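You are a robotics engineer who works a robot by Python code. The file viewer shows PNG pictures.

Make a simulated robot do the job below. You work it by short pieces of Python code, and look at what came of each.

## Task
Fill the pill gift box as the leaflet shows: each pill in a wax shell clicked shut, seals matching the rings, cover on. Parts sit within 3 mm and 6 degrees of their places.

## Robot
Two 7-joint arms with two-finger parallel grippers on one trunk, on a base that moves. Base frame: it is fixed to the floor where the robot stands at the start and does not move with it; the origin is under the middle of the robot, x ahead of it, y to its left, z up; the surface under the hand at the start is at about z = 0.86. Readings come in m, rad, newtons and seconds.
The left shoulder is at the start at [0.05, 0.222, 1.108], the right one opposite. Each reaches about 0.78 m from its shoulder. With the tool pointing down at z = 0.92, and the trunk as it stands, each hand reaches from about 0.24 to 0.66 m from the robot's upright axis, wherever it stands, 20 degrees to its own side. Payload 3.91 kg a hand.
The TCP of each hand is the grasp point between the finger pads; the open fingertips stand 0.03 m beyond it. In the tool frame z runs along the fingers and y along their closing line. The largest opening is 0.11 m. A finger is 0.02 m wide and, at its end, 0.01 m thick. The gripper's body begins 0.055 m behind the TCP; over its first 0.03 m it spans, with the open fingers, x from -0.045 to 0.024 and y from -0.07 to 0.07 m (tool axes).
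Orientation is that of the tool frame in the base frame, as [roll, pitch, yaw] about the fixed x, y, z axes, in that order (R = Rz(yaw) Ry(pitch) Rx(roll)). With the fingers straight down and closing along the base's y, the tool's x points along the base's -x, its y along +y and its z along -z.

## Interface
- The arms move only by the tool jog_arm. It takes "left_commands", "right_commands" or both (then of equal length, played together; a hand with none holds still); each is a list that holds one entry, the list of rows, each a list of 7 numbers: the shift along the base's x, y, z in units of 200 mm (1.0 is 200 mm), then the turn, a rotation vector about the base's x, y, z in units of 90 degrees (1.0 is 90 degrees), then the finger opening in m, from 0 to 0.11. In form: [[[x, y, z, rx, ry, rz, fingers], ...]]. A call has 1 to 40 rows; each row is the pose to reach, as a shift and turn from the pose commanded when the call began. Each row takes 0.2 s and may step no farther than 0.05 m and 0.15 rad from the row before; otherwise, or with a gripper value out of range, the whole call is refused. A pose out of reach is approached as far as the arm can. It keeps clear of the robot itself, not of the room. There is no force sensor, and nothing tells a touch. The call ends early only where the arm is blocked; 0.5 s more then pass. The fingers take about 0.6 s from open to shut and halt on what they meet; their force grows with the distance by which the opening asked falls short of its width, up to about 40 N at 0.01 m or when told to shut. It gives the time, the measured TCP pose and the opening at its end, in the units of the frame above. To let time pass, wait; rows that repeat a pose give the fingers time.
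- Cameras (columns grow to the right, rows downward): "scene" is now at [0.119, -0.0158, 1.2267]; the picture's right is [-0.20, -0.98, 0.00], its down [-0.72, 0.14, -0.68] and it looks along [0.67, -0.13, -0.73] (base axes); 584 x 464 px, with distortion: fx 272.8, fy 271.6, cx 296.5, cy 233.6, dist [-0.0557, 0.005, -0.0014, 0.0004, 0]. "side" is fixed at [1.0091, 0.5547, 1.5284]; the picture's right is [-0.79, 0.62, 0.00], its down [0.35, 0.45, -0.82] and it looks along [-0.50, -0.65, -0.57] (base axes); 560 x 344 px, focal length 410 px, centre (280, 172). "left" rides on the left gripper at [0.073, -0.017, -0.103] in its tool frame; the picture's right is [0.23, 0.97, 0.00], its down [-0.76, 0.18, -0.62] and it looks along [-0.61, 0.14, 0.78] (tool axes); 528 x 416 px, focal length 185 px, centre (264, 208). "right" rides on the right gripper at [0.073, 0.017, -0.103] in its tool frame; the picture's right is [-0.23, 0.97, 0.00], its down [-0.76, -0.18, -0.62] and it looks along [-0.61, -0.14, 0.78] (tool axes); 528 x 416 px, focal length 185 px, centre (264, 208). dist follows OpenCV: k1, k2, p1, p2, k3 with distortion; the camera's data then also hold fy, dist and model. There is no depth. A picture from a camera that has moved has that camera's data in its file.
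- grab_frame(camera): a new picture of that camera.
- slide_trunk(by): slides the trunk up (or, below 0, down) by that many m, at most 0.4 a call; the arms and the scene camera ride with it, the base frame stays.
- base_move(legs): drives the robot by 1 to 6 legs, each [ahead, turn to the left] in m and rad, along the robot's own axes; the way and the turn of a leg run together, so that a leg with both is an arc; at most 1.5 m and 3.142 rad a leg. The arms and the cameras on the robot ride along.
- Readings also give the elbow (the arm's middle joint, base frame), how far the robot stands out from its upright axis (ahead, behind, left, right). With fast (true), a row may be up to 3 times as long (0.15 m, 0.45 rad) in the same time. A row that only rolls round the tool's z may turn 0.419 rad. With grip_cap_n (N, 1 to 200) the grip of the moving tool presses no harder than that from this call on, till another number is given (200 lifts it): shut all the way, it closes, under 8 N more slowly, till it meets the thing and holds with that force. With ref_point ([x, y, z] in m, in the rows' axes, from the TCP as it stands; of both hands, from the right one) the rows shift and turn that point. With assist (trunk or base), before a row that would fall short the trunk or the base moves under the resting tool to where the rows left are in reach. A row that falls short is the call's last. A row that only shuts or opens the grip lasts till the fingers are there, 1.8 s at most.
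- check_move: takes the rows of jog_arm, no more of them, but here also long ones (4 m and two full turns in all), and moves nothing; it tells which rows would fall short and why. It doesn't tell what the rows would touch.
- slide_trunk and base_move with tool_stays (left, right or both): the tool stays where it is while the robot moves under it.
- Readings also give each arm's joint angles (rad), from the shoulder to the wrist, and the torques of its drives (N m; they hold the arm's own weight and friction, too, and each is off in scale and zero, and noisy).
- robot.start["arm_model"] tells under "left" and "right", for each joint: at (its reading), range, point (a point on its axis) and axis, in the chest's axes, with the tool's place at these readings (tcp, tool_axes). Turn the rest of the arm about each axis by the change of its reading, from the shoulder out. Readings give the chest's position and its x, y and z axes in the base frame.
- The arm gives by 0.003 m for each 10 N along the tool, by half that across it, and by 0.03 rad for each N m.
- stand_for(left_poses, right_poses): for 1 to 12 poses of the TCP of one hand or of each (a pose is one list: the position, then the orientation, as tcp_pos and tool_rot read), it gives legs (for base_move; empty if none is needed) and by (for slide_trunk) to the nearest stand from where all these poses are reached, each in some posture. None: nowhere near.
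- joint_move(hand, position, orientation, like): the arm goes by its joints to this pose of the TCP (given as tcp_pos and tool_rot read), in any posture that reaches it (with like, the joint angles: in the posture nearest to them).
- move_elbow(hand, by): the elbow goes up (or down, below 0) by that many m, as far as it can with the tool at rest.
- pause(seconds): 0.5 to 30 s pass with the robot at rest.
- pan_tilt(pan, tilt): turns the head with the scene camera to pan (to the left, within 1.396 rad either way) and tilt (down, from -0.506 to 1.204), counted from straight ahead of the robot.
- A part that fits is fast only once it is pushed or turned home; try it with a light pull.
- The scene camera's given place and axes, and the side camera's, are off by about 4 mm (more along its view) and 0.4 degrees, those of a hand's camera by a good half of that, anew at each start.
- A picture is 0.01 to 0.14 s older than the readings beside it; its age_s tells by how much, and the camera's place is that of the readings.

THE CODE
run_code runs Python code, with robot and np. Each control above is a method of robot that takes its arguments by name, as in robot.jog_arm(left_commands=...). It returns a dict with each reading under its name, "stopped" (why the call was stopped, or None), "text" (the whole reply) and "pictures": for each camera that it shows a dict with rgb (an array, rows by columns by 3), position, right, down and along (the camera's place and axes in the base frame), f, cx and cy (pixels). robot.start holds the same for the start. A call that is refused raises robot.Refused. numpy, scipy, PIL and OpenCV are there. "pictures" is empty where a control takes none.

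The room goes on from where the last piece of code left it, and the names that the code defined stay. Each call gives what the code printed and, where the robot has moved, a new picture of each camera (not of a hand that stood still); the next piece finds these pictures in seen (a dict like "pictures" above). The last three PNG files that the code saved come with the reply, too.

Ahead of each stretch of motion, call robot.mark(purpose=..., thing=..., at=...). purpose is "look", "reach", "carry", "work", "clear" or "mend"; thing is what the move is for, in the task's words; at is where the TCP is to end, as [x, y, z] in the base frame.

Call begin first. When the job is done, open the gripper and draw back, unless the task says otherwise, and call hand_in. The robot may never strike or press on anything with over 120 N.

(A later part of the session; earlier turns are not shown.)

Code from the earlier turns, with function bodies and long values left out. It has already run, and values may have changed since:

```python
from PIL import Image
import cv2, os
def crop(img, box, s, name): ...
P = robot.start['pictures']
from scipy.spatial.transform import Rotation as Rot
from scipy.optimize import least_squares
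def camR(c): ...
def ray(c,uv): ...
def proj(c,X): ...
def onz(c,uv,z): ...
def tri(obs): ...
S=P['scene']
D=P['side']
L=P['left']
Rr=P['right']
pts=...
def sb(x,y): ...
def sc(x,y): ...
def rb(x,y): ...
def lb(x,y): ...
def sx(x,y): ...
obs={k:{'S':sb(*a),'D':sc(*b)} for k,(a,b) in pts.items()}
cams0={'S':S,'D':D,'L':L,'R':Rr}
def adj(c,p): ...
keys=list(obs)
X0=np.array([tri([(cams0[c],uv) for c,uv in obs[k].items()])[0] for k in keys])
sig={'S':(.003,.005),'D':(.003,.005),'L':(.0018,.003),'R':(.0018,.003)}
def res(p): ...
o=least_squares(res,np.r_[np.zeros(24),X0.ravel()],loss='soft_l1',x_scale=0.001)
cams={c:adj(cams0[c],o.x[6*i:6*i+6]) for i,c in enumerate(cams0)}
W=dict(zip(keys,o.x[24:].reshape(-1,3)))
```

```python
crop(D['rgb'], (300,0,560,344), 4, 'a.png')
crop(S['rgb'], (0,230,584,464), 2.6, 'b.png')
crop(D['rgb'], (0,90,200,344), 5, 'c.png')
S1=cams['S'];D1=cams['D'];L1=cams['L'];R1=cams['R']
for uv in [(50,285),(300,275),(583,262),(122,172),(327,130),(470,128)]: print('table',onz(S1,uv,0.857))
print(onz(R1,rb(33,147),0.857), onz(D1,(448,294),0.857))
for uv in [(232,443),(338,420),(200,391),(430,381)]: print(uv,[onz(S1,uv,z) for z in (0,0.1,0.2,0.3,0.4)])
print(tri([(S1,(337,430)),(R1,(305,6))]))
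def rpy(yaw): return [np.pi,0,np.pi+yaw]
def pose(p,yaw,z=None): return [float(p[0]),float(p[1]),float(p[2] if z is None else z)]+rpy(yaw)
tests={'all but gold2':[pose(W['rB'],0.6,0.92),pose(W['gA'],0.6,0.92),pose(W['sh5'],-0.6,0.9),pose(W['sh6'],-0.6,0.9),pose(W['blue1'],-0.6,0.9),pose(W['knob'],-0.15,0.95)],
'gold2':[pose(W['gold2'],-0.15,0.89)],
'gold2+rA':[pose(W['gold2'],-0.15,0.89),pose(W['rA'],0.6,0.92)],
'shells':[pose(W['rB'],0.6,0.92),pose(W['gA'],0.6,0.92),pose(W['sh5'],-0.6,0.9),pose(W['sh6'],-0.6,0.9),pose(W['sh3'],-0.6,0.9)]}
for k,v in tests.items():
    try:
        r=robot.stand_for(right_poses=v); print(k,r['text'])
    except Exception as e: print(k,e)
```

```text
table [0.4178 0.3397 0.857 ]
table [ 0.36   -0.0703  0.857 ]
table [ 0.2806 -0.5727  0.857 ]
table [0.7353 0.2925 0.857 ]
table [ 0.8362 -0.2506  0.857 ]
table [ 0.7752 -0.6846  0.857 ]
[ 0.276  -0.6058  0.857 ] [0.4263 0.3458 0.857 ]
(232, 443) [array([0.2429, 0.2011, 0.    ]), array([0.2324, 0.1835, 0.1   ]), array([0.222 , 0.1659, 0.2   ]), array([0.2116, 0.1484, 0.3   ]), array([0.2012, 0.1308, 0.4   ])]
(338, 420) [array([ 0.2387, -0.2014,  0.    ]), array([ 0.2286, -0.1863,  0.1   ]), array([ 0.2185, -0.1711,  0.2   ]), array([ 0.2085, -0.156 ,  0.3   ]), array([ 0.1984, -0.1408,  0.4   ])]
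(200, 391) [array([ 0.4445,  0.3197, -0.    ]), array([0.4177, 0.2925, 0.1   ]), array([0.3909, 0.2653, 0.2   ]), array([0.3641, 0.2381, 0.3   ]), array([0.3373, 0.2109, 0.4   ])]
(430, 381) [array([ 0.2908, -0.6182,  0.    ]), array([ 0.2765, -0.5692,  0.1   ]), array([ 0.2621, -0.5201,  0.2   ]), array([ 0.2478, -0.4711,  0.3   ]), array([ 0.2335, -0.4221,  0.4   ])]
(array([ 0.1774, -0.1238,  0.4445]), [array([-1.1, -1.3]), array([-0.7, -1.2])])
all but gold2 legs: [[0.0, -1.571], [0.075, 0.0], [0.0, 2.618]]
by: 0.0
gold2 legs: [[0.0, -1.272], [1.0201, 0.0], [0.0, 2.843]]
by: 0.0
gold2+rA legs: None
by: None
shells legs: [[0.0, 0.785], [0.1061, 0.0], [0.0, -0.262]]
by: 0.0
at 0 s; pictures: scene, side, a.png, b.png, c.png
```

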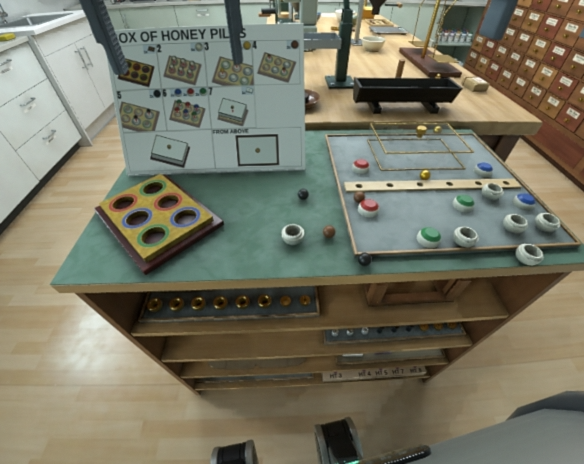

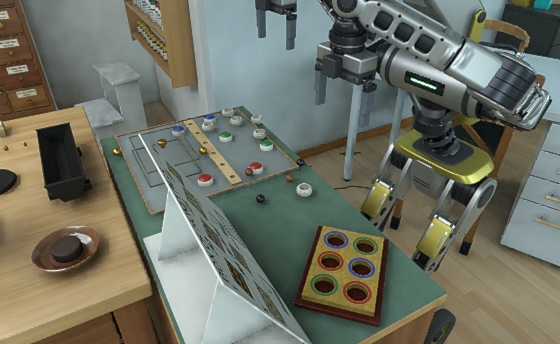

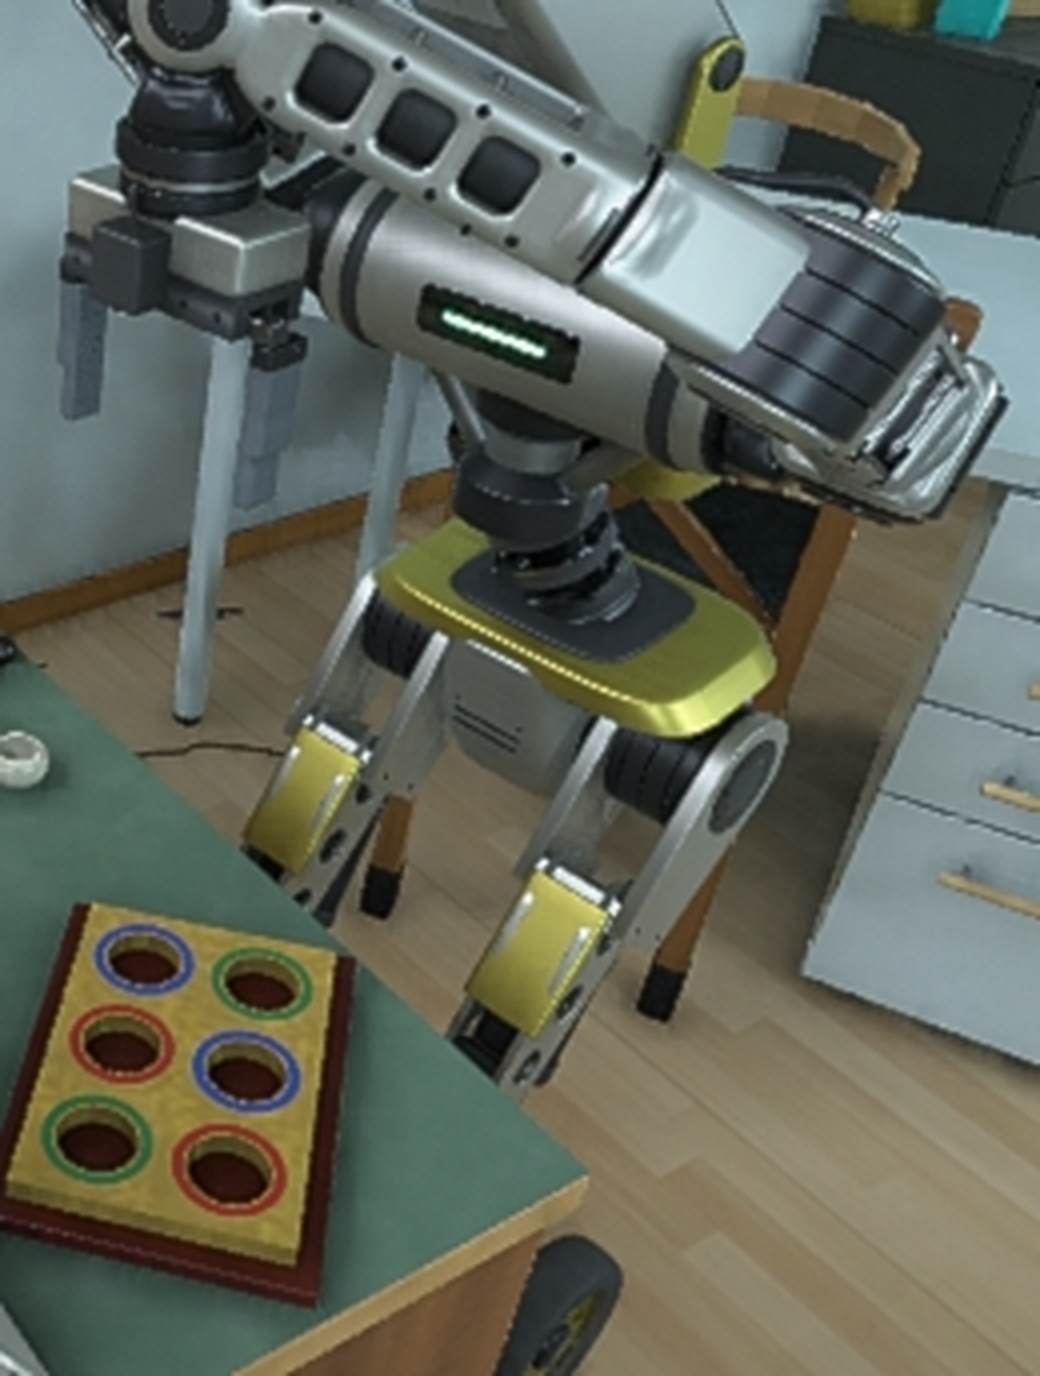

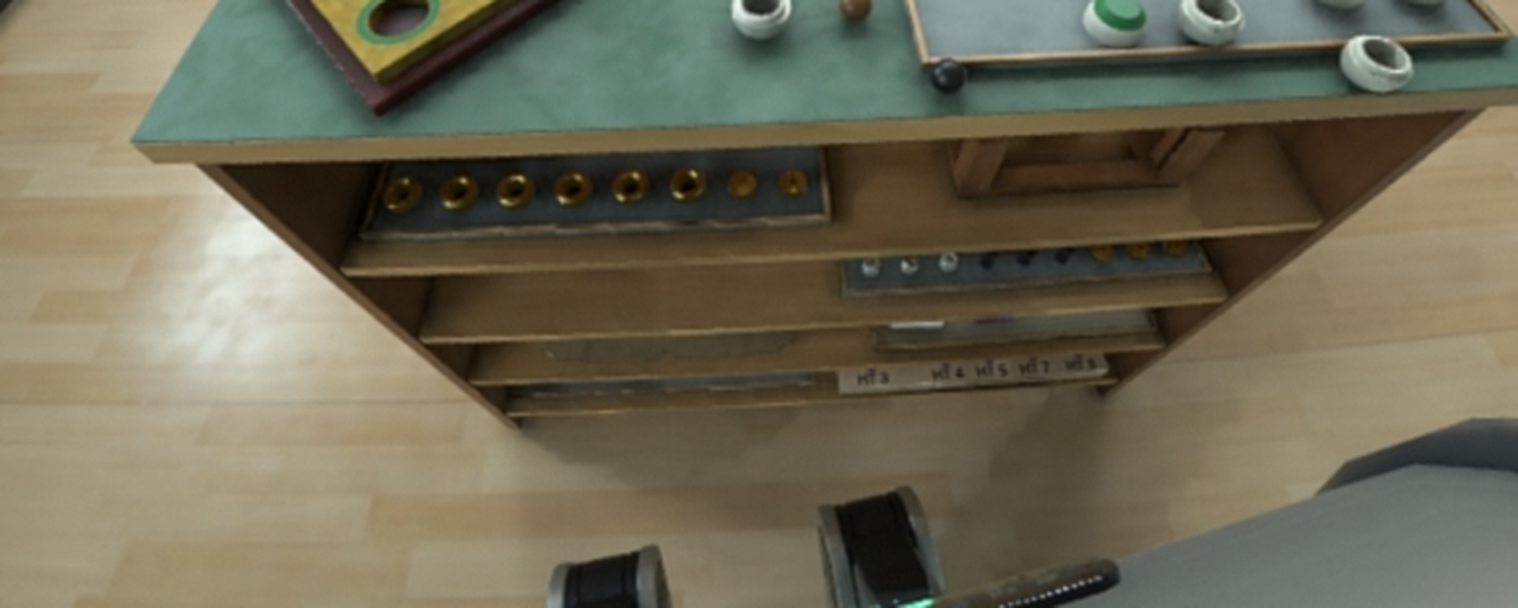

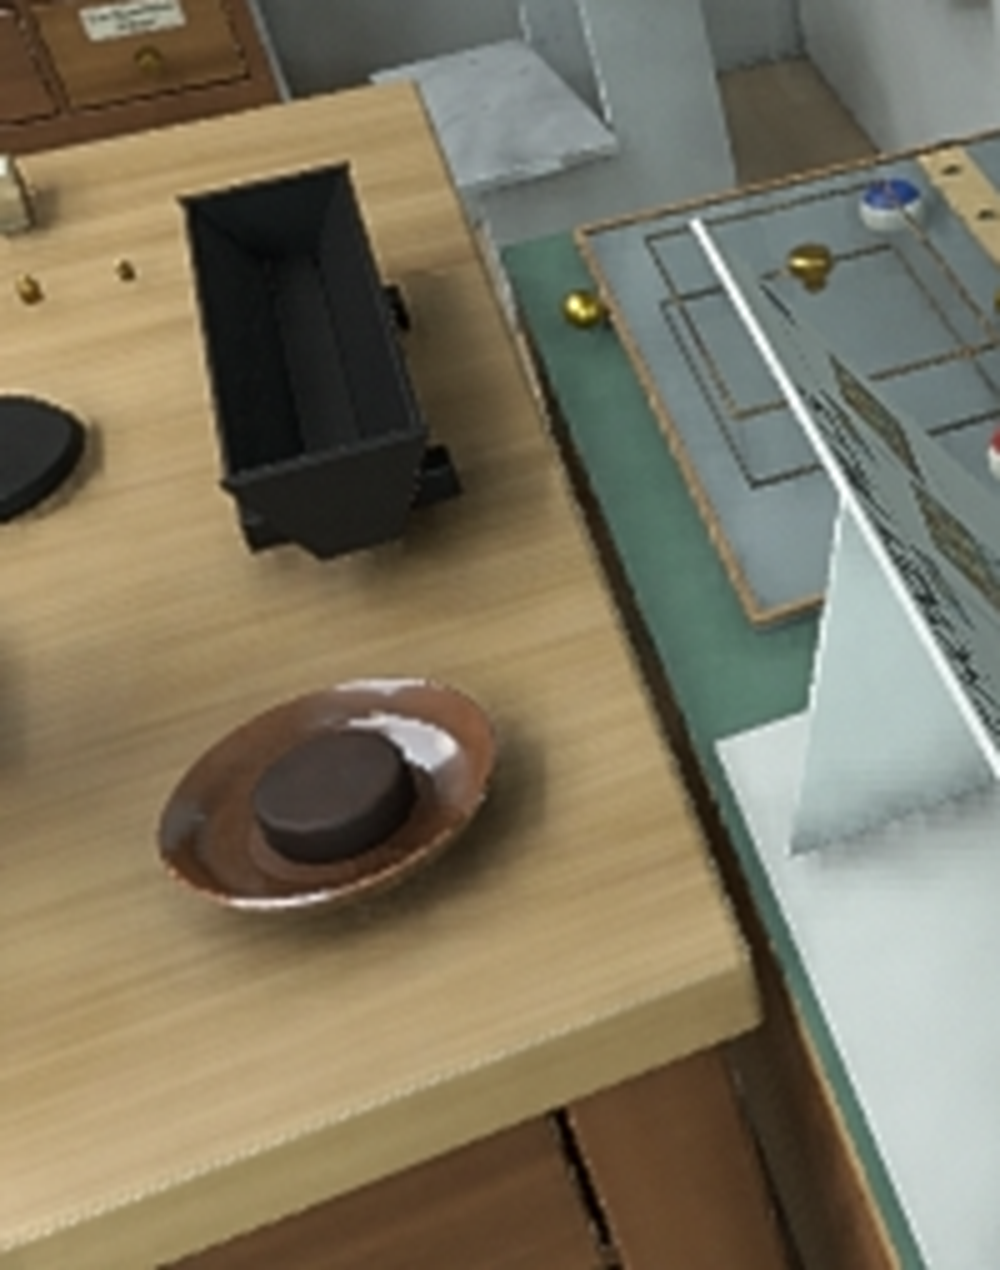

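```python
def sa(x,y): return (100+x/6,15+y/6)
print('leaf BL',onz(S1,sa(165,968),0.858),'BR',onz(S1,sa(1230,935),0.858))
print('leaf TR',tri([(S1,sa(1218,52)),(D1,sc(178,200))]))
print('leaf BR',tri([(S1,sa(1230,930)),(L1,lb(785,712)),(R1,rb(1130,640))]))
print('leaf BL',tri([(S1,sa(165,962)),(L1,lb(1273,876))]))
print('back table corner',tri([(S1,sb(1222,55)),(D1,(415/5,90+83/5))]))
print('leaf foot',onz(D1,sc(196,668),0.86))
AM=robot.start['arm_model']
def mkarm(side):
    m=AM[side]; return dict(at=np.array(m['at']),rng=np.array(m['range']),pt=np.array(m['point']),ax=np.array(m['axis'])/np.linalg.norm(m['axis'],axis=1)[:,None],tcp=np.array(m['tcp']),R=np.array(m['tool_axes']).T)
AR=mkarm('right'); AL=mkarm('left')
def rv(a,t):
    K=np.array([[0,-a[2],a[1]],[a[2],0,-a[0]],[-a[1],a[0],0]]); return np.eye(3)+np.sin(t)*K+(1-np.cos(t))*K@K
def fk(A,q,full=False):
    Rm=np.eye(3);t=np.zeros(3);pts_=[];axs=[]
    for i in range(7):
        pts_.append(Rm@A['pt'][i]+t);axs.append(Rm@A['ax'][i])
        Ri=rv(A['ax'][i],q[i]-A['at'][i]); ti=A['pt'][i]-Ri@A['pt'][i]
        t=Rm@ti+t;Rm=Rm@Ri
    p=Rm@A['tcp']+t;Rt=Rm@A['R']
    return (p,Rt,np.array(pts_),np.array(axs)) if full else (p,Rt)
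p,Rt,pp,aa=fk(AR,np.zeros(7),True); print(p,Rt,pp,aa,sep='\n')
for q4 in (0.035,0.2,0.4,0.6,1,1.5,2,2.51):
    q=np.zeros(7);q[3]=q4;_,_,pp,_=fk(AR,q,True);print(q4,np.linalg.norm(pp[5]-pp[1]))
```

```text
leaf BL [0.7114 0.2738 0.858 ] BR [ 0.6453 -0.1424  0.858 ]
leaf TR (array([ 0.7981, -0.1663,  1.1214]), [array([-0.1,  0.2]), array([-0.1, -0.2])])
leaf BR (array([ 0.6797, -0.1288,  0.8261]), [array([-8.5,  4.4]), array([-10.3,  -0.7]), array([1.5, 0.5])])
leaf BL (array([0.7141, 0.2736, 0.8589]), [array([ 0.1, -0. ]), array([0.1, 0. ])])
back table corner (array([ 0.7493, -0.922 ,  0.873 ]), [array([ 0.1, -0.1]), array([0. , 0.1])])
leaf foot [ 0.8407 -0.1718  0.86  ]
[ 0.0501 -0.222  -0.7756]
[[-1.     -0.0001  0.0002]
 [-0.0001  1.      0.0001]
 [-0.0002  0.0001 -1.    ]]
[[ 0.05   -0.1578  0.    ]
 [ 0.05   -0.2222  0.    ]
 [ 0.05   -0.2221 -0.0893]
 [ 0.07   -0.2221 -0.2976]
 [ 0.05   -0.2221 -0.3898]
 [ 0.0501 -0.2221 -0.5856]
 [ 0.0501 -0.2221 -0.6406]]
[[ 0.     -1.      0.    ]
 [-1.      0.     -0.0001]
 [ 0.0001  0.0001 -1.    ]
 [ 0.0001 -1.     -0.0001]
 [ 0.0002  0.     -1.    ]
 [-0.     -1.     -0.0001]
 [ 0.0002  0.0001 -1.    ]]
0.035 0.5862475470148562
0.2 0.5867035653600908
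0.4 0.5819088655766732
0.6 0.5713015097709861
1 0.5331302141733372
1.5 0.45579965959680235
2 0.35015141906859815
2.51 0.22006879602900994
at 0 s; pictures: none, as the robot has not moved
```

```python
def Rx(t): return rv((1,0,0),t)
def Ry(t): return rv((0,1,0),t)
def Rz(t): return rv((0,0,1),t)
R0=np.diag([-1.,1,-1]); SH=np.array([0.05,-0.2221,0]); E0=np.array([0.02,0,-0.2976]); F0=np.array([-0.02,0,-0.288]); RNG=AR['rng']
q4s=np.linspace(0.14,2.6,400); d4=np.array([np.linalg.norm(E0+Ry(-q)@F0) for q in q4s])
def wrap(a): return (a+np.pi)%(2*np.pi)-np.pi
def ik_all(p,Rt,psis=np.radians(np.arange(-180,180,10))):
    # p,Rt in chest frame; psi=0 elbow down, +90 elbow outward(right/clockwise), 180 up
    w=p-0.19*Rt[:,2]-SH; d=np.linalg.norm(w)
    if d>d4[0] or d<d4[-1]: return []
    q4=np.interp(-d,-d4,q4s); w0=E0+Ry(-q4)@F0; u0=w0/d; e0=E0-u0*(E0@u0); e0/=np.linalg.norm(e0); B0=np.c_[u0,e0,np.cross(u0,e0)]
    u=w/d; dn=np.array([0,0,-1.])+u*u[2]; dn/=np.linalg.norm(dn); out=np.cross(dn,u)
    sols=[]
    for ps in psis:
        e=np.cos(ps)*dn+np.sin(ps)*out; Rs=np.c_[u,e,np.cross(u,e)]@B0.T
        a,b,c=Rot.from_matrix(Rs).as_euler('YXZ')
        Rw=(Rs@Ry(-q4)).T@Rt@R0.T
        f,g,h=Rot.from_matrix(Rw).as_euler('ZYZ')
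        for bi,(q1,q2,q3) in enumerate([(-a,-b,-c),(-a+np.pi,np.pi+b,-c+np.pi)]):
            q1=wrap(q1-0.9)+0.9; q2=wrap(q2-1.08)+1.08; q3=wrap(q3)
            for wi,(q5,q6,q7) in enumerate([(-f,-g,-h),(wrap(-f+np.pi),g,wrap(-h+np.pi))]):
                q=np.array([q1,q2,q3,q4,q5,q6,q7]); m=np.minimum(q-RNG[:,0],RNG[:,1]-q)
                sols.append((ps,bi,wi,q,m,SH+Rs@E0))
    return sols
def Rdown(yaw): return Rz(yaw)@R0
def tochest(st,p,Rt):
    x,y,th,dz=st; M=Rz(-th); return M@(np.array(p)-np.array([x,y,1.1075+dz])),M@Rt
import warnings; warnings.filterwarnings('ignore')
for s in ik_all(*tochest((0,0,0,0),[0.3585,-0.2978,1.2116],Rdown(0))):
    if s[4].min()>0: print(int(np.degrees(s[0])),s[1],s[2],s[3].round(2),s[5].round(2))
```

```text
-150 0 0 [ 2.95 -0.33  2.5   1.62 -2.77 -1.56 -0.62] [ 0.12 -0.14  0.28]
-150 0 1 [ 2.95 -0.33  2.5   1.62  0.38  1.56  2.52] [ 0.12 -0.14  0.28]
100 0 0 [ 2.73  0.9  -2.13  1.62  2.25 -1.95  0.65] [ 0.14 -0.45  0.18]
100 0 1 [ 2.73  0.9  -2.13  1.62 -0.89  1.95 -2.49] [ 0.14 -0.45  0.18]
100 1 0 [-0.42  2.24  1.01  1.62  2.25 -1.95  0.65] [ 0.14 -0.45  0.18]
100 1 1 [-0.42  2.24  1.01  1.62 -0.89  1.95 -2.49] [ 0.14 -0.45  0.18]
110 0 0 [ 2.87  0.82 -2.36  1.62  2.34 -1.85  0.56] [ 0.12 -0.43  0.2 ]
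110 0 1 [ 2.87  0.82 -2.36  1.62 -0.8   1.85 -2.58] [ 0.12 -0.43  0.2 ]
110 1 0 [-0.27  2.32  0.78  1.62  2.34 -1.85  0.56] [ 0.12 -0.43  0.2 ]
110 1 1 [-0.27  2.32  0.78  1.62 -0.8   1.85 -2.58] [ 0.12 -0.43  0.2 ]
119 1 0 [-0.16  2.41  0.58  1.62  2.44 -1.76  0.47] [ 0.1  -0.41  0.22]
119 1 1 [-0.16  2.41  0.58  1.62 -0.7   1.76 -2.68] [ 0.1  -0.41  0.22]
130 1 0 [-0.08  2.52  0.41  1.62  2.54 -1.68  0.36] [ 0.09 -0.39  0.24]
130 1 1 [-0.08  2.52  0.41  1.62 -0.6   1.68 -2.78] [ 0.09 -0.39  0.24]
at 0 s; pictures: none, as the robot has not moved
```

```python
T={k:W[k].copy() for k in ['sh1','sh2','sh3','sh4','sh5','sh6','black1','black2','brown1','brown2','gold1','red1','red2','green1','green2','blue1','blue2','knob','gA','rA','bA','rB','bB','gB']}
for k in T: T[k][2]+=0.022
for k in ['gA','rA','bA','rB','bB','gB']: T[k][2]=0.912
ntab=np.array([0.988,-0.154]); print('edge',ntab@[0.4178,0.3397],ntab@[0.276,-0.6058],'cab',ntab@[0.4445,0.3197],ntab@[0.2908,-0.6182])
def clearance(st):
    x,y,th,_=st; P_=np.array([[0.215,-0.17],[0.215,0.17],[0.11,-0.26],[0.11,0.26],[-0.11,-0.26]])
    return 0.365-max((P_@Rz(th)[:2,:2].T+[x,y])@ntab)
def feas(st,p,mm=0.1):
    out=[]
    for s in ik_all(*tochest(st,p,Rdown(0)),psis=np.radians(np.arange(-60,181,15))):
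        if s[1]==0 and s[2]==1 and s[4][[0,1,2,4,5]].min()>mm and s[5][2]+1.1075+st[3]>1.0: out.append(int(round(np.degrees(s[0]))))
    return out
for st in [(0.06,0.03,np.radians(30),0.0),(0.06,0.03,np.radians(30),0.06),(0.06,0.03,np.radians(30),0.12),(0.03,0.0,np.radians(45),0.06),(0.08,0.05,np.radians(20),0.06)]:
    shp=Rz(st[2])@SH+[st[0],st[1],0]
    print(st,'clear',round(clearance(st),3),'shoulder',shp)
    for k,p in T.items():
        w=p+[0,0,0.19]-shp-[0,0,1.1075+st[3]]
        print('   ',k,round(np.linalg.norm(w),3),int(np.degrees(np.arctan2(w[1],w[0])-st[2])),feas(st,p),'| up',feas(st,p+[0,0,0.07]))
```

```text
edge 0.3604726 0.36598120000000006 cab 0.3899322 0.3825132
(0.06, 0.03, np.float64(0.5235987755982988), 0.0) clear 0.036 shoulder [ 0.2144 -0.1373  0.    ]
    sh1 0.237 -14 [75, 90] | up [75, 90]
    sh2 0.283 -86 [] | up []
    sh3 0.458 -85 [-60, 60] | up []
    sh4 0.393 -94 [] | up []
    sh5 0.45 -99 [] | up []
    sh6 0.347 -103 [] | up []
    black1 0.338 -26 [75, 90] | up [75, 90]
    black2 0.158 -46 [] | up []
    brown1 0.224 -30 [75] | up [75]
    brown2 0.311 -46 [75, 180] | up [75]
    gold1 0.433 -67 [75, 180] | up [180]
    red1 0.431 -48 [75] | up [75, 180]
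    red2 0.286 -50 [75, 180] | up []
    green1 0.384 -80 [] | up []
    green2 0.247 -75 [] | up []
    blue1 0.543 -80 [-60, -45, 45, 60, 180] | up [-60, 60]
    blue2 0.487 -92 [-60, 60] | up []
    knob 0.539 -63 [-60, 60, 75, 180] | up [75, 165, 180]
    gA 0.52 9 [60, 75, 90, 105, 120, 135] | up [75, 90, 105, 120, 135]
    rA 0.456 9 [75, 90, 105, 120, 135] | up [75, 90, 105, 120, 135]
    bA 0.392 10 [75, 90, 105, 120, 135] | up [75, 90, 105, 120, 135]
    rB 0.529 16 [60, 75, 90, 105, 120, 135] | up [75, 90, 105, 120, 135]
    bB 0.465 17 [60, 75, 90, 105, 120, 135] | up [75, 90, 105, 120, 135]
    gB 0.403 19 [75, 90, 105, 120, 135] | up [75, 90, 105, 120, 135]
(0.06, 0.03, np.float64(0.5235987755982988), 0.06) clear 0.036 shoulder [ 0.2144 -0.1373  0.    ]
    sh1 0.249 -14 [75, 90, 105] | up [75, 90]
    sh2 0.292 -86 [] | up []
    sh3 0.463 -85 [-60, 60] | up []
    sh4 0.399 -94 [-60, 60] | up []
    sh5 0.456 -99 [-60, 60] | up []
    sh6 0.356 -103 [-60, 60] | up []
    black1 0.349 -26 [60, 75, 90, 105] | up [75, 90]
    black2 0.179 -46 [] | up []
    brown1 0.239 -30 [75, 90] | up [75]
    brown2 0.321 -46 [-60, 60, 75] | up [75, 180]
    gold1 0.44 -67 [-60, 60, 75, 180] | up [180]
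    red1 0.437 -48 [-60, 60, 75, 90] | up [75]
    red2 0.296 -50 [-60, 60, 75, 165, 180] | up [75, 180]
    green1 0.391 -80 [-60, 60] | up []
    green2 0.259 -75 [] | up []
    blue1 0.549 -80 [-60, -45, -30, 30, 45, 60, 75, 180] | up [-60, -45, 45, 60, 180]
    blue2 0.492 -92 [-60, -45, 45, 60] | up [-60]
    knob 0.538 -63 [-60, -45, 45, 60, 75, 90, 180] | up [-60, 60, 75, 180]
    gA 0.525 9 [45, 60, 75, 90, 105, 120, 135] | up [60, 75, 90, 105, 120, 135]
    rA 0.461 9 [60, 75, 90, 105, 120, 135] | up [75, 90, 105, 120, 135]
    bA 0.397 10 [60, 75, 90, 105, 120] | up [75, 90, 105, 120, 135]
    rB 0.533 16 [30, 45, 60, 75, 90, 105, 120, 135] | up [60, 75, 90, 105, 120, 135]
    bB 0.47 17 [60, 75, 90, 105, 120, 135] | up [75, 90, 105, 120, 135]
    gB 0.408 19 [60, 75, 90, 105, 120, 135] | up [75, 90, 105, 120, 135]
(0.06, 0.03, np.float64(0.5235987755982988), 0.12) clear 0.036 shoulder [ 0.2144 -0.1373  0.    ]
    sh1 0.273 -14 [60, 75, 90, 105] | up [75, 90, 105]
    sh2 0.312 -86 [-60, 60] | up []
    sh3 0.476 -85 [-60, -45, -30, 30, 45, 60, 75] | up [-60, 60]
    sh4 0.414 -94 [-60, -45, 45, 60] | up [-60, 60]
    sh5 0.469 -99 [-60, -45, 45, 60] | up [-60, 60]
    sh6 0.373 -103 [-60, 60] | up [-60, 60]
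    black1 0.369 -26 [45, 60, 75, 90, 105] | up [60, 75, 90, 105]
    black2 0.215 -46 [45, 60, 75] | up []
    brown1 0.267 -30 [60, 75, 90, 105] | up [75, 90]
    brown2 0.342 -46 [-60, 60, 75, 90] | up [-60, 60, 75]
    gold1 0.455 -67 [-60, -45, 45, 60, 75, 90, 165, 180] | up [-60, 60, 75, 180]
    red1 0.452 -48 [-60, -45, 45, 60, 75, 90, 105] | up [-60, 60, 75, 90]
    red2 0.317 -50 [-60, 60, 75, 90] | up [75, 165, 180]
    green1 0.407 -80 [-60, -45, 45, 60, 75, 180] | up [-60, 60]
    green2 0.283 -75 [-60, 60] | up []
    blue1 0.56 -80 [-60, -45, -30, 30, 45, 60, 75, 90, 105, 165] | up [-60, -45, -30, 30, 45, 60, 75, 180]
    blue2 0.505 -92 [-60, -45, -30, 30, 45, 60, 75] | up [-60, -45, 45, 60]
    knob 0.545 -63 [-60, -45, -30, 30, 45, 60, 75, 90, 105] | up [-60, -45, 45, 60, 75, 90, 180]
    gA 0.535 9 [30, 45, 60, 75, 90, 105, 120, 135] | up [45, 60, 75, 90, 105, 120, 135]
    rA 0.473 9 [45, 60, 75, 90, 105, 120, 135] | up [60, 75, 90, 105, 120, 135]
    bA 0.411 10 [45, 60, 75, 90, 105, 120] | up [60, 75, 90, 105, 120]
    rB 0.543 16 [30, 45, 60, 75, 90, 105, 120, 135] | up [45, 60, 75, 90, 105, 120, 135]
    bB 0.482 17 [30, 45, 60, 75, 90, 105, 120, 135] | up [60, 75, 90, 105, 120, 135]
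    gB 0.422 19 [45, 60, 75, 90, 105, 120, 135] | up [60, 75, 90, 105, 120, 135]
(0.03, 0.0, np.float64(0.7853981633974483), 0.06) clear 0.061 shoulder [ 0.2224 -0.1217  0.    ]
    sh1 0.238 -32 [75, 90] | up [75]
    sh2 0.3 -104 [] | up []
    sh3 0.472 -102 [-60, 60] | up []
    sh4 0.41 -111 [-60, 60] | up []
    sh5 0.468 -116 [-60] | up []
    sh6 0.368 -120 [-60, 60] | up []
    black1 0.34 -44 [-60, 60, 75, 90] | up [75]
    black2 0.177 -67 [] | up []
    brown1 0.232 -49 [75, 165] | up [180]
    brown2 0.319 -64 [-60, 60, 75, 180] | up []
    gold1 0.443 -84 [-60, 60] | up []
    red1 0.435 -65 [-60, 60, 75, 165, 180] | up [180]
    red2 0.294 -68 [-60, 60, 180] | up []
    green1 0.398 -98 [-60, 60] | up []
    green2 0.265 -94 [] | up []
    blue1 0.556 -97 [-60, -45, -30, 30, 45, 60] | up [-60, -45, 45]
    blue2 0.503 -109 [-60, -45, 45] | up [-60]
    knob 0.541 -80 [-60, -45, 45, 60, 75, 180] | up [-60, 60, 180]
    gA 0.509 -6 [-45, 45, 60, 75, 90, 105, 120] | up [60, 75, 90, 105, 120]
    rA 0.445 -6 [60, 75, 90, 105, 120] | up [75, 90, 105, 120]
    bA 0.381 -5 [60, 75, 90, 105, 120] | up [75, 90, 105, 120]
    rB 0.516 0 [45, 60, 75, 90, 105, 120, 135] | up [60, 75, 90, 105, 120, 135]
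    bB 0.453 2 [60, 75, 90, 105, 120] | up [75, 90, 105, 120]
    gB 0.391 3 [60, 75, 90, 105, 120] | up [75, 90, 105, 120]
(0.08, 0.05, np.float64(0.3490658503988659), 0.06) clear 0.023 shoulder [ 0.2029 -0.1416  0.    ]
    sh1 0.26 -4 [75, 90, 105] | up [75, 90, 105]
    sh2 0.295 -74 [] | up []
    sh3 0.466 -73 [-60, 60, 75, 180] | up [180]
    sh4 0.4 -83 [-60, 60] | up []
    sh5 0.456 -88 [-60, 60] | up []
    sh6 0.355 -91 [-60, 60] | up []
    black1 0.36 -15 [60, 75, 90, 105] | up [75, 90, 105]
    black2 0.187 -33 [] | up []
    brown1 0.25 -19 [75, 90] | up [75, 90]
    brown2 0.331 -35 [60, 75, 90] | up [75]
    gold1 0.446 -56 [-60, 60, 75, 90, 180] | up [75, 165, 180]
    red1 0.447 -37 [-60, 60, 75, 90, 105] | up [75, 90]
    red2 0.305 -38 [60, 75, 90] | up [75]
    green1 0.395 -69 [-60, 60, 75, 180] | up [180]
    green2 0.264 -63 [180] | up []
    blue1 0.553 -69 [-60, -45, -30, 30, 45, 60, 75, 90, 105] | up [-60, -45, 45, 60, 75, 165, 180]
    blue2 0.494 -81 [-60, -45, 45, 60, 75, 180] | up [-60, 60]
    knob 0.546 -52 [-60, -45, 45, 60, 75, 90, 105] | up [-60, 60, 75, 90, 105]
    gA 0.536 18 [30, 45, 60, 75, 90, 105, 120, 135] | up [60, 75, 90, 105, 120, 135]
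    rA 0.472 19 [60, 75, 90, 105, 120, 135] | up [75, 90, 105, 120, 135]
    bA 0.409 19 [60, 75, 90, 105, 120, 135] | up [75, 90, 105, 120, 135]
    rB 0.544 25 [30, 45, 60, 75, 90, 105, 120, 135] | up [60, 75, 90, 105, 120, 135]
    bB 0.481 26 [60, 75, 90, 105, 120, 135] | up [75, 90, 105, 120, 135, 150]
    gB 0.418 28 [60, 75, 90, 105, 120, 135] | up [75, 90, 105, 120, 135, 150]
at 0 s; pictures: none, as the robot has not moved
```

```python
def best(st,p,Rt=None,psis=np.radians(np.arange(20,121,10))):
    b=(-9,None,None)
    for s in ik_all(*tochest(st,p,Rdown(0) if Rt is None else Rt),psis=psis):
        if s[1]==0 and s[2]==1:
            m=min(s[4][[0,1,2,3,4,5]].min(),1.62-s[3][1])
            if m>b[0]: b=(m,s[0],s[3])
    return b
def stand(shx,shy,th,dz):
    o=Rz(np.radians(th))@SH; return (shx-o[0],shy-o[1],np.radians(th),dz)
st1=['sh1','sh2','sh3','sh4','sh5','sh6','gold1','gA','rB','bA','gB']
for a in [(0.176,-0.144,38,0.13),(0.192,-0.122,45,0.13),(0.16,-0.10,30,0.13),(0.16,-0.10,20,0.13),(0.16,-0.10,10,0.13),(0.18,-0.12,20,0.13),(0.19,-0.135,25,0.13),(0.19,-0.135,15,0.13),(0.19,-0.135,15,0.09)]:
    st=stand(*a); print(a,np.round(st,3),'clear',round(clearance(st),3))
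    print('   ',' '.join('%s %.2f/%.2f'%(k,best(st,T[k])[0],best(st,T[k]+[0,0,0.05])[0]) for k in T))
```

```text
(0.176, -0.144, 38, 0.13) [-0.     0.     0.663  0.13 ] clear 0.094
    sh1 0.36/0.27 sh2 0.25/0.14 sh3 0.38/0.27 sh4 0.27/0.20 sh5 0.27/0.17 sh6 0.25/0.18 black1 0.44/0.36 black2 0.11/0.00 brown1 0.33/0.24 brown2 0.47/0.35 gold1 0.48/0.38 red1 0.47/0.38 red2 0.39/0.29 green1 0.32/0.21 green2 0.26/0.14 blue1 0.36/0.41 blue2 0.35/0.24 knob 0.42/0.31 gA 0.57/0.64 rA 0.76/0.68 bA 0.76/0.70 rB 0.47/0.62 bB 0.75/0.68 gB 0.74/0.70
(0.192, -0.122, 45, 0.13) [-0.    -0.     0.785  0.13 ] clear 0.091
    sh1 0.28/0.20 sh2 0.25/0.14 sh3 0.31/0.20 sh4 0.22/0.15 sh5 0.29/0.18 sh6 0.22/0.16 black1 0.47/0.41 black2 0.08/-0.03 brown1 0.28/0.18 brown2 0.38/0.31 gold1 0.38/0.28 red1 0.48/0.38 red2 0.30/0.23 green1 0.30/0.22 green2 0.26/0.14 blue1 -9.00/0.44 blue2 0.35/0.26 knob 0.40/0.30 gA 0.74/0.66 rA 0.76/0.69 bA 0.67/0.64 rB 0.73/0.66 bB 0.76/0.69 gB 0.74/0.70
(0.16, -0.1, 30, 0.13) [0.006 0.067 0.524 0.13 ] clear 0.096
    sh1 0.38/0.31 sh2 0.27/0.16 sh3 0.46/0.34 sh4 0.35/0.25 sh5 0.35/0.24 sh6 0.28/0.21 black1 0.45/0.37 black2 0.19/0.09 brown1 0.39/0.31 brown2 0.49/0.43 gold1 0.51/0.41 red1 0.49/0.40 red2 0.44/0.32 green1 0.36/0.26 green2 0.27/0.17 blue1 -9.00/-9.00 blue2 0.52/0.40 knob -9.00/-9.00 gA 0.72/0.65 rA 0.76/0.68 bA 0.74/0.70 rB 0.61/0.65 bB 0.75/0.68 gB 0.72/0.70
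(0.16, -0.1, 20, 0.13) [0.037 0.092 0.349 0.13 ] clear 0.072
    sh1 0.38/0.31 sh2 0.27/0.19 sh3 0.48/0.42 sh4 0.35/0.25 sh5 0.42/0.31 sh6 0.32/0.21 black1 0.53/0.46 black2 0.19/0.09 brown1 0.39/0.31 brown2 0.43/0.35 gold1 0.48/0.41 red1 0.50/0.41 red2 0.46/0.39 green1 0.46/0.36 green2 0.33/0.27 blue1 -9.00/-9.00 blue2 0.49/0.41 knob -9.00/-9.00 gA 0.56/0.60 rA 0.75/0.68 bA 0.72/0.70 rB 0.44/0.49 bB 0.66/0.68 gB 0.70/0.70
(0.16, -0.1, 10, 0.13) [0.072 0.11  0.175 0.13 ] clear 0.052
    sh1 0.38/0.31 sh2 0.38/0.29 sh3 0.44/0.37 sh4 0.45/0.35 sh5 0.50/0.40 sh6 0.32/0.21 black1 0.60/0.56 black2 0.19/0.09 brown1 0.39/0.31 brown2 0.44/0.37 gold1 0.51/0.41 red1 0.59/0.53 red2 0.42/0.35 green1 0.46/0.39 green2 0.39/0.29 blue1 -9.00/-9.00 blue2 0.47/0.40 knob -9.00/-9.00 gA 0.39/0.43 rA 0.65/0.66 bA 0.69/0.70 rB 0.27/0.31 bB 0.52/0.54 gB 0.65/0.67
(0.18, -0.12, 20, 0.13) [0.057 0.072 0.349 0.13 ] clear 0.049
    sh1 0.32/0.24 sh2 0.25/0.16 sh3 0.48/0.39 sh4 0.32/0.22 sh5 0.38/0.28 sh6 0.30/0.19 black1 0.53/0.47 black2 0.11/0.01 brown1 0.32/0.23 brown2 0.44/0.36 gold1 0.48/0.39 red1 0.47/0.38 red2 0.47/0.41 green1 0.44/0.34 green2 0.29/0.23 blue1 -9.00/0.16 blue2 0.53/0.39 knob 0.30/0.45 gA 0.54/0.58 rA 0.74/0.68 bA 0.70/0.70 rB 0.40/0.44 bB 0.63/0.64 gB 0.69/0.70
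(0.19, -0.135, 25, 0.13) [0.051 0.045 0.436 0.13 ] clear 0.049
    sh1 0.30/0.22 sh2 0.25/0.13 sh3 0.41/0.29 sh4 0.31/0.20 sh5 0.34/0.26 sh6 0.28/0.18 black1 0.49/0.43 black2 0.07/-0.04 brown1 0.28/0.19 brown2 0.46/0.40 gold1 0.47/0.41 red1 0.46/0.37 red2 0.48/0.41 green1 0.35/0.26 green2 0.25/0.18 blue1 0.42/0.40 blue2 0.43/0.32 knob 0.44/0.35 gA 0.59/0.62 rA 0.74/0.68 bA 0.71/0.70 rB 0.44/0.48 bB 0.66/0.68 gB 0.69/0.70
(0.19, -0.135, 15, 0.13) [0.084 0.067 0.262 0.13 ] clear 0.027
    sh1 0.30/0.22 sh2 0.26/0.19 sh3 0.48/0.37 sh4 0.31/0.21 sh5 0.36/0.26 sh6 0.29/0.18 black1 0.55/0.51 black2 0.07/-0.04 brown1 0.28/0.19 brown2 0.43/0.36 gold1 0.47/0.37 red1 0.50/0.43 red2 0.44/0.37 green1 0.43/0.33 green2 0.32/0.24 blue1 0.42/0.41 blue2 0.51/0.41 knob 0.53/0.46 gA 0.42/0.46 rA 0.65/0.66 bA 0.69/0.70 rB 0.27/0.31 bB 0.51/0.52 gB 0.65/0.64
(0.19, -0.135, 15, 0.09) [0.084 0.067 0.262 0.09 ] clear 0.027
    sh1 0.23/0.17 sh2 0.20/0.14 sh3 0.39/0.30 sh4 0.23/0.14 sh5 0.28/0.18 sh6 0.20/0.10 black1 0.51/0.49 black2 -0.02/-9.00 brown1 0.20/0.14 brown2 0.37/0.30 gold1 0.39/0.30 red1 0.44/0.39 red2 0.38/0.31 green1 0.35/0.26 green2 0.26/0.20 blue1 0.42/0.35 blue2 0.43/0.33 knob 0.47/0.44 gA 0.45/0.48 rA 0.66/0.63 bA 0.72/0.64 rB 0.31/0.33 bB 0.52/0.52 gB 0.64/0.64
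at 0 s; pictures: none, as the robot has not moved
```

```python
LOG=[]
def keep(r):
    global last
    last=r; LOG.append(r); return r
robot.mark(purpose='reach',thing='wax shells and gift box',at=[0.466,-0.006,1.336])
r=keep(robot.slide_trunk(by=0.125)); print(r['text'])
r=keep(robot.base_move(legs=[[0.0,0.68]])); print(r['text'])
robot.mark(purpose='look',thing='gift box and parts',at=[float(v) for v in r['right_tcp_pos']])
r=keep(robot.pan_tilt(pan=-0.95,tilt=0.85)); print(r['text'])
```

```text
clock: 2.1
left_tcp_pos: [0.4552, 0.0439, 1.2996]
left_tool_rot: [-3.142, -0.001, -3.14]
left_width: 0.11
left_joint angles: [2.061, 0.206, -1.438, 1.157, -1.197, 1.96, -2.082]
left_joint torques: [11.88, 1.26, 4.8, -2.62, -0.14, 0.14, 0.22]
left_elbow: [0.3084, 0.2633, 1.3723]
right_tcp_pos: [0.3577, -0.2994, 1.3373]
right_tool_rot: [-3.141, 0.0, -3.141]
right_width: 0.11
right_joint angles: [-0.248, 2.328, 0.749, 1.621, -0.787, 1.841, -2.592]
right_joint torques: [8.08, 5.6, 4.75, -4.52, 0.11, 0.14, 0.0]
right_elbow: [0.1189, -0.4273, 1.4378]
trunk travel left (down, up): [-0.475, 0.007]
robot x, y, heading: [-0.0015, 0.0029, -0.006]
stands out: [0.501, 0.293, 0.33, 0.503]
chest position: [-0.0003, -0.0003, 1.2329]
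chest axes: [[1.0, 0.0, -0.0002], [0.0, 1.0, 0.0], [0.0002, 0.0, 1.0]]
head pan, tilt: [-0.197, 0.82]
clock: 4.4
left_tcp_pos: [0.3257, 0.3193, 1.2997]
left_tool_rot: [-3.14, 0.002, -2.457]
left_width: 0.11
left_joint angles: [2.061, 0.204, -1.438, 1.157, -1.197, 1.96, -2.08]
left_joint torques: [11.95, 1.33, 4.79, -3.04, -0.2, 0.19, 0.25]
left_elbow: [0.0749, 0.3987, 1.3743]
right_tcp_pos: [0.4663, -0.0075, 1.3355]
right_tool_rot: [-3.141, -0.001, -2.459]
right_width: 0.11
right_joint angles: [-0.248, 2.327, 0.749, 1.621, -0.787, 1.841, -2.59]
right_joint torques: [7.92, 4.97, 4.29, -4.18, 0.04, 0.02, 0.03]
right_elbow: [0.3624, -0.2601, 1.4366]
trunk travel left (down, up): [-0.475, 0.008]
robot x, y, heading: [-0.0015, 0.001, 0.688]
stands out: [0.501, 0.293, 0.329, 0.504]
chest position: [-0.0003, -0.0007, 1.233]
chest axes: [[0.7754, 0.6314, 0.0001], [-0.6314, 0.7754, 0.0004], [0.0002, -0.0004, 1.0]]
head pan, tilt: [-0.197, 0.82]
clock: 5.9
left_tcp_pos: [0.3241, 0.3191, 1.2999]
left_tool_rot: [-3.14, 0.002, -2.455]
left_width: 0.11
left_joint angles: [2.061, 0.204, -1.438, 1.157, -1.197, 1.96, -2.08]
left_joint torques: [11.33, 1.65, 4.68, -2.7, -0.16, 0.09, 0.24]
left_elbow: [0.0716, 0.3997, 1.374]
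right_tcp_pos: [0.4661, -0.0048, 1.3382]
right_tool_rot: [-3.142, 0.0, -2.459]
right_width: 0.11
right_joint angles: [-0.248, 2.327, 0.749, 1.621, -0.787, 1.841, -2.59]
right_joint torques: [7.38, 5.55, 4.45, -4.24, 0.02, 0.04, 0.0]
right_elbow: [0.3624, -0.2601, 1.4366]
trunk travel left (down, up): [-0.475, 0.008]
robot x, y, heading: [-0.0015, 0.001, 0.688]
stands out: [0.501, 0.293, 0.33, 0.503]
chest position: [-0.0005, -0.0003, 1.233]
chest axes: [[0.7751, 0.6318, 0.0], [-0.6318, 0.7751, 0.0], [0.0, 0.0, 1.0]]
head pan, tilt: [-0.949, 0.85]
at 6 s; pictures: scene, right, left, side
```

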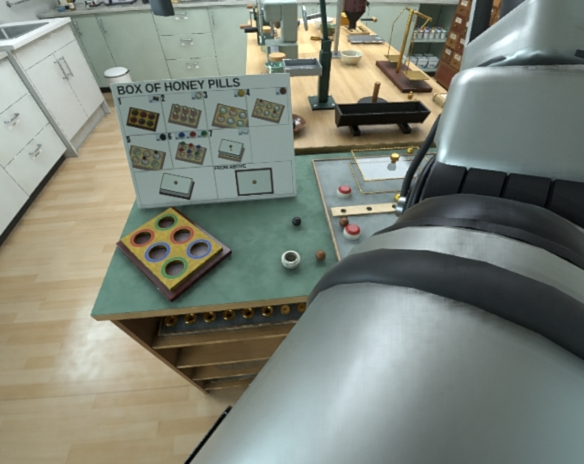

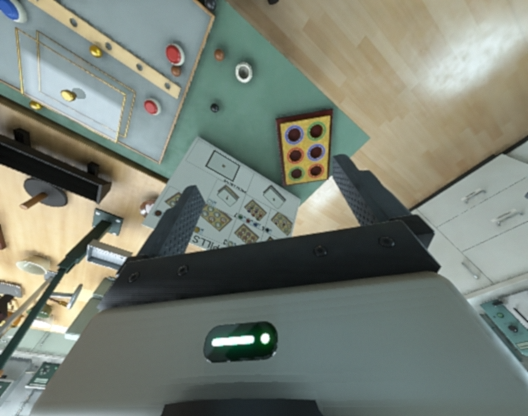

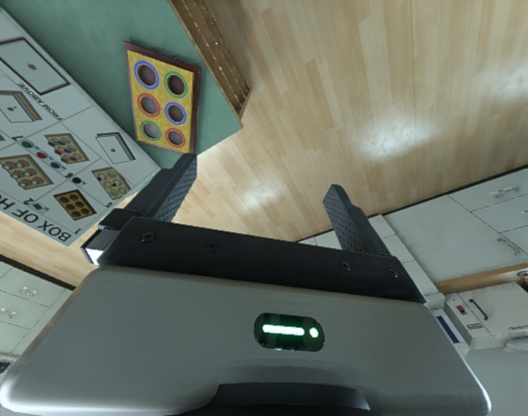

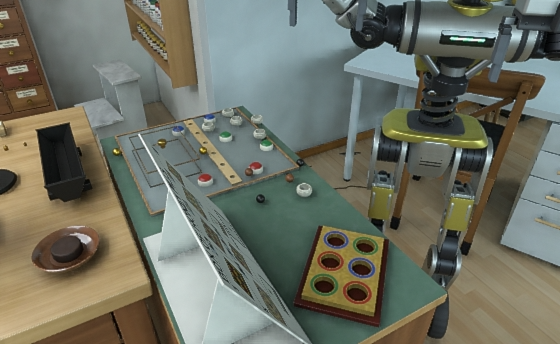

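```python
V1={k:v for k,v in seen.items()}
crop(seen['scene']['rgb'], (105,65,305,215), 7, 'a.png')
Image.fromarray(seen['left']['rgb']).crop((0,20,160,260)).resize((960,1440),Image.LANCZOS).rotate(205,Image.BICUBIC,expand=True).save('b.png')
ST=(0.0,0.0,0.6835,0.1255)
def Rof(r,side='right'): return Rot.from_euler('xyz',r[side+'_tool_rot']).as_matrix()
def fkw(r,side='right'):
    p,Rt=fk(AR if side=='right' else AL,np.array(r[side+'_joint angles'])); C=np.array(r['chest axes']).T
    return np.array(r['chest position'])+C@p, C@Rt
for r in [robot.start]+LOG: print(r['right_tcp_pos'],fkw(r)[0],Rot.from_matrix(fkw(r)[1]).as_euler('xyz'))
print({k:v for k,v in seen['right'].items() if k!='rgb'})
def show(p,yaw,st=None,Rt=None):
    for s in ik_all(*tochest(st or ST,p,Rdown(np.radians(yaw)) if Rt is None else Rt),psis=np.radians(np.arange(-180,180,15))):
        if s[4].min()>0.03: print(int(round(np.degrees(s[0]))),s[1],s[2],s[3].round(2),round(s[4].min(),2),s[5].round(2))
show([0.442,-0.074,0.95],-20)
```

```text
[0.3585, -0.2978, 1.2116] [ 0.3574 -0.2981  1.2118] [ 3.1399 -0.0001  3.1397]
[0.3577, -0.2994, 1.3373] [ 0.3573 -0.2984  1.3372] [ 3.1414 -0.0012 -3.1412]
[0.4663, -0.0075, 1.3355] [ 0.4653 -0.0063  1.3372] [ 3.1401 -0.0009 -2.4601]
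[0.4661, -0.0048, 1.3382] [ 0.4651 -0.0056  1.3373] [ 3.1405 -0.001  -2.4596]
{'position': array([ 0.3978, -0.0388,  1.4409]), 'right': array([-0.438 ,  0.8989,  0.0005]), 'down': array([0.7035, 0.3424, 0.6229]), 'along': array([ 0.5598,  0.2731, -0.7823]), 'f': 184.6, 'cx': 264.0, 'cy': 208.0, 'age_s': 0.088}
-135 0 0 [ 2.06 -0.31  2.46  2.26 -1.53 -0.73 -0.72] 0.09 [ 0.31 -0.14  0.12]
-135 0 1 [ 2.06 -0.31  2.46  2.26  1.61  0.73  2.42] 0.09 [ 0.31 -0.14  0.12]
60 0 0 [-0.12  0.96  0.05  2.26  1.03 -1.88  1.58] 0.13 [ 0.05 -0.47 -0.17]
60 0 1 [-0.12  0.96  0.05  2.26 -2.11  1.88 -1.56] 0.13 [ 0.05 -0.47 -0.17]
75 0 0 [-0.11  1.19 -0.07  2.26  1.16 -1.67  1.69] 0.26 [ 0.06 -0.5  -0.11]
75 0 1 [-0.11  1.19 -0.07  2.26 -1.98  1.67 -1.45] 0.26 [ 0.06 -0.5  -0.11]
90 0 0 [ 0.1   1.42 -0.4   2.26  1.27 -1.44  1.78] 0.26 [ 0.07 -0.52 -0.05]
90 0 1 [ 0.1   1.42 -0.4   2.26 -1.88  1.44 -1.37] 0.26 [ 0.07 -0.52 -0.05]
105 1 0 [-0.93  1.69  0.52  2.26  1.36 -1.21  1.84] 0.22 [ 0.1  -0.52  0.01]
105 1 1 [-0.93  1.69  0.52  2.26 -1.79  1.21 -1.3 ] 0.22 [ 0.1  -0.52  0.01]
120 1 0 [-0.62  1.91  0.1   2.26  1.44 -0.97  1.89] 0.26 [ 0.13 -0.5   0.07]
120 1 1 [-0.62  1.91  0.1   2.26 -1.7   0.97 -1.26] 0.26 [ 0.13 -0.5   0.07]
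135 1 0 [-0.6   2.15 -0.04  2.26  1.53 -0.73  1.91] 0.26 [ 0.16 -0.47  0.12]
135 1 1 [-0.6   2.15 -0.04  2.26 -1.61  0.73 -1.23] 0.26 [ 0.16 -0.47  0.12]
150 1 0 [-0.64  2.38 -0.13  2.26  1.64 -0.49  1.91] 0.19 [ 0.19 -0.43  0.16]
150 1 1 [-0.64  2.38 -0.13  2.26 -1.51  0.49 -1.23] 0.19 [ 0.19 -0.43  0.16]
at 6 s; pictures: a.png, b.png
```

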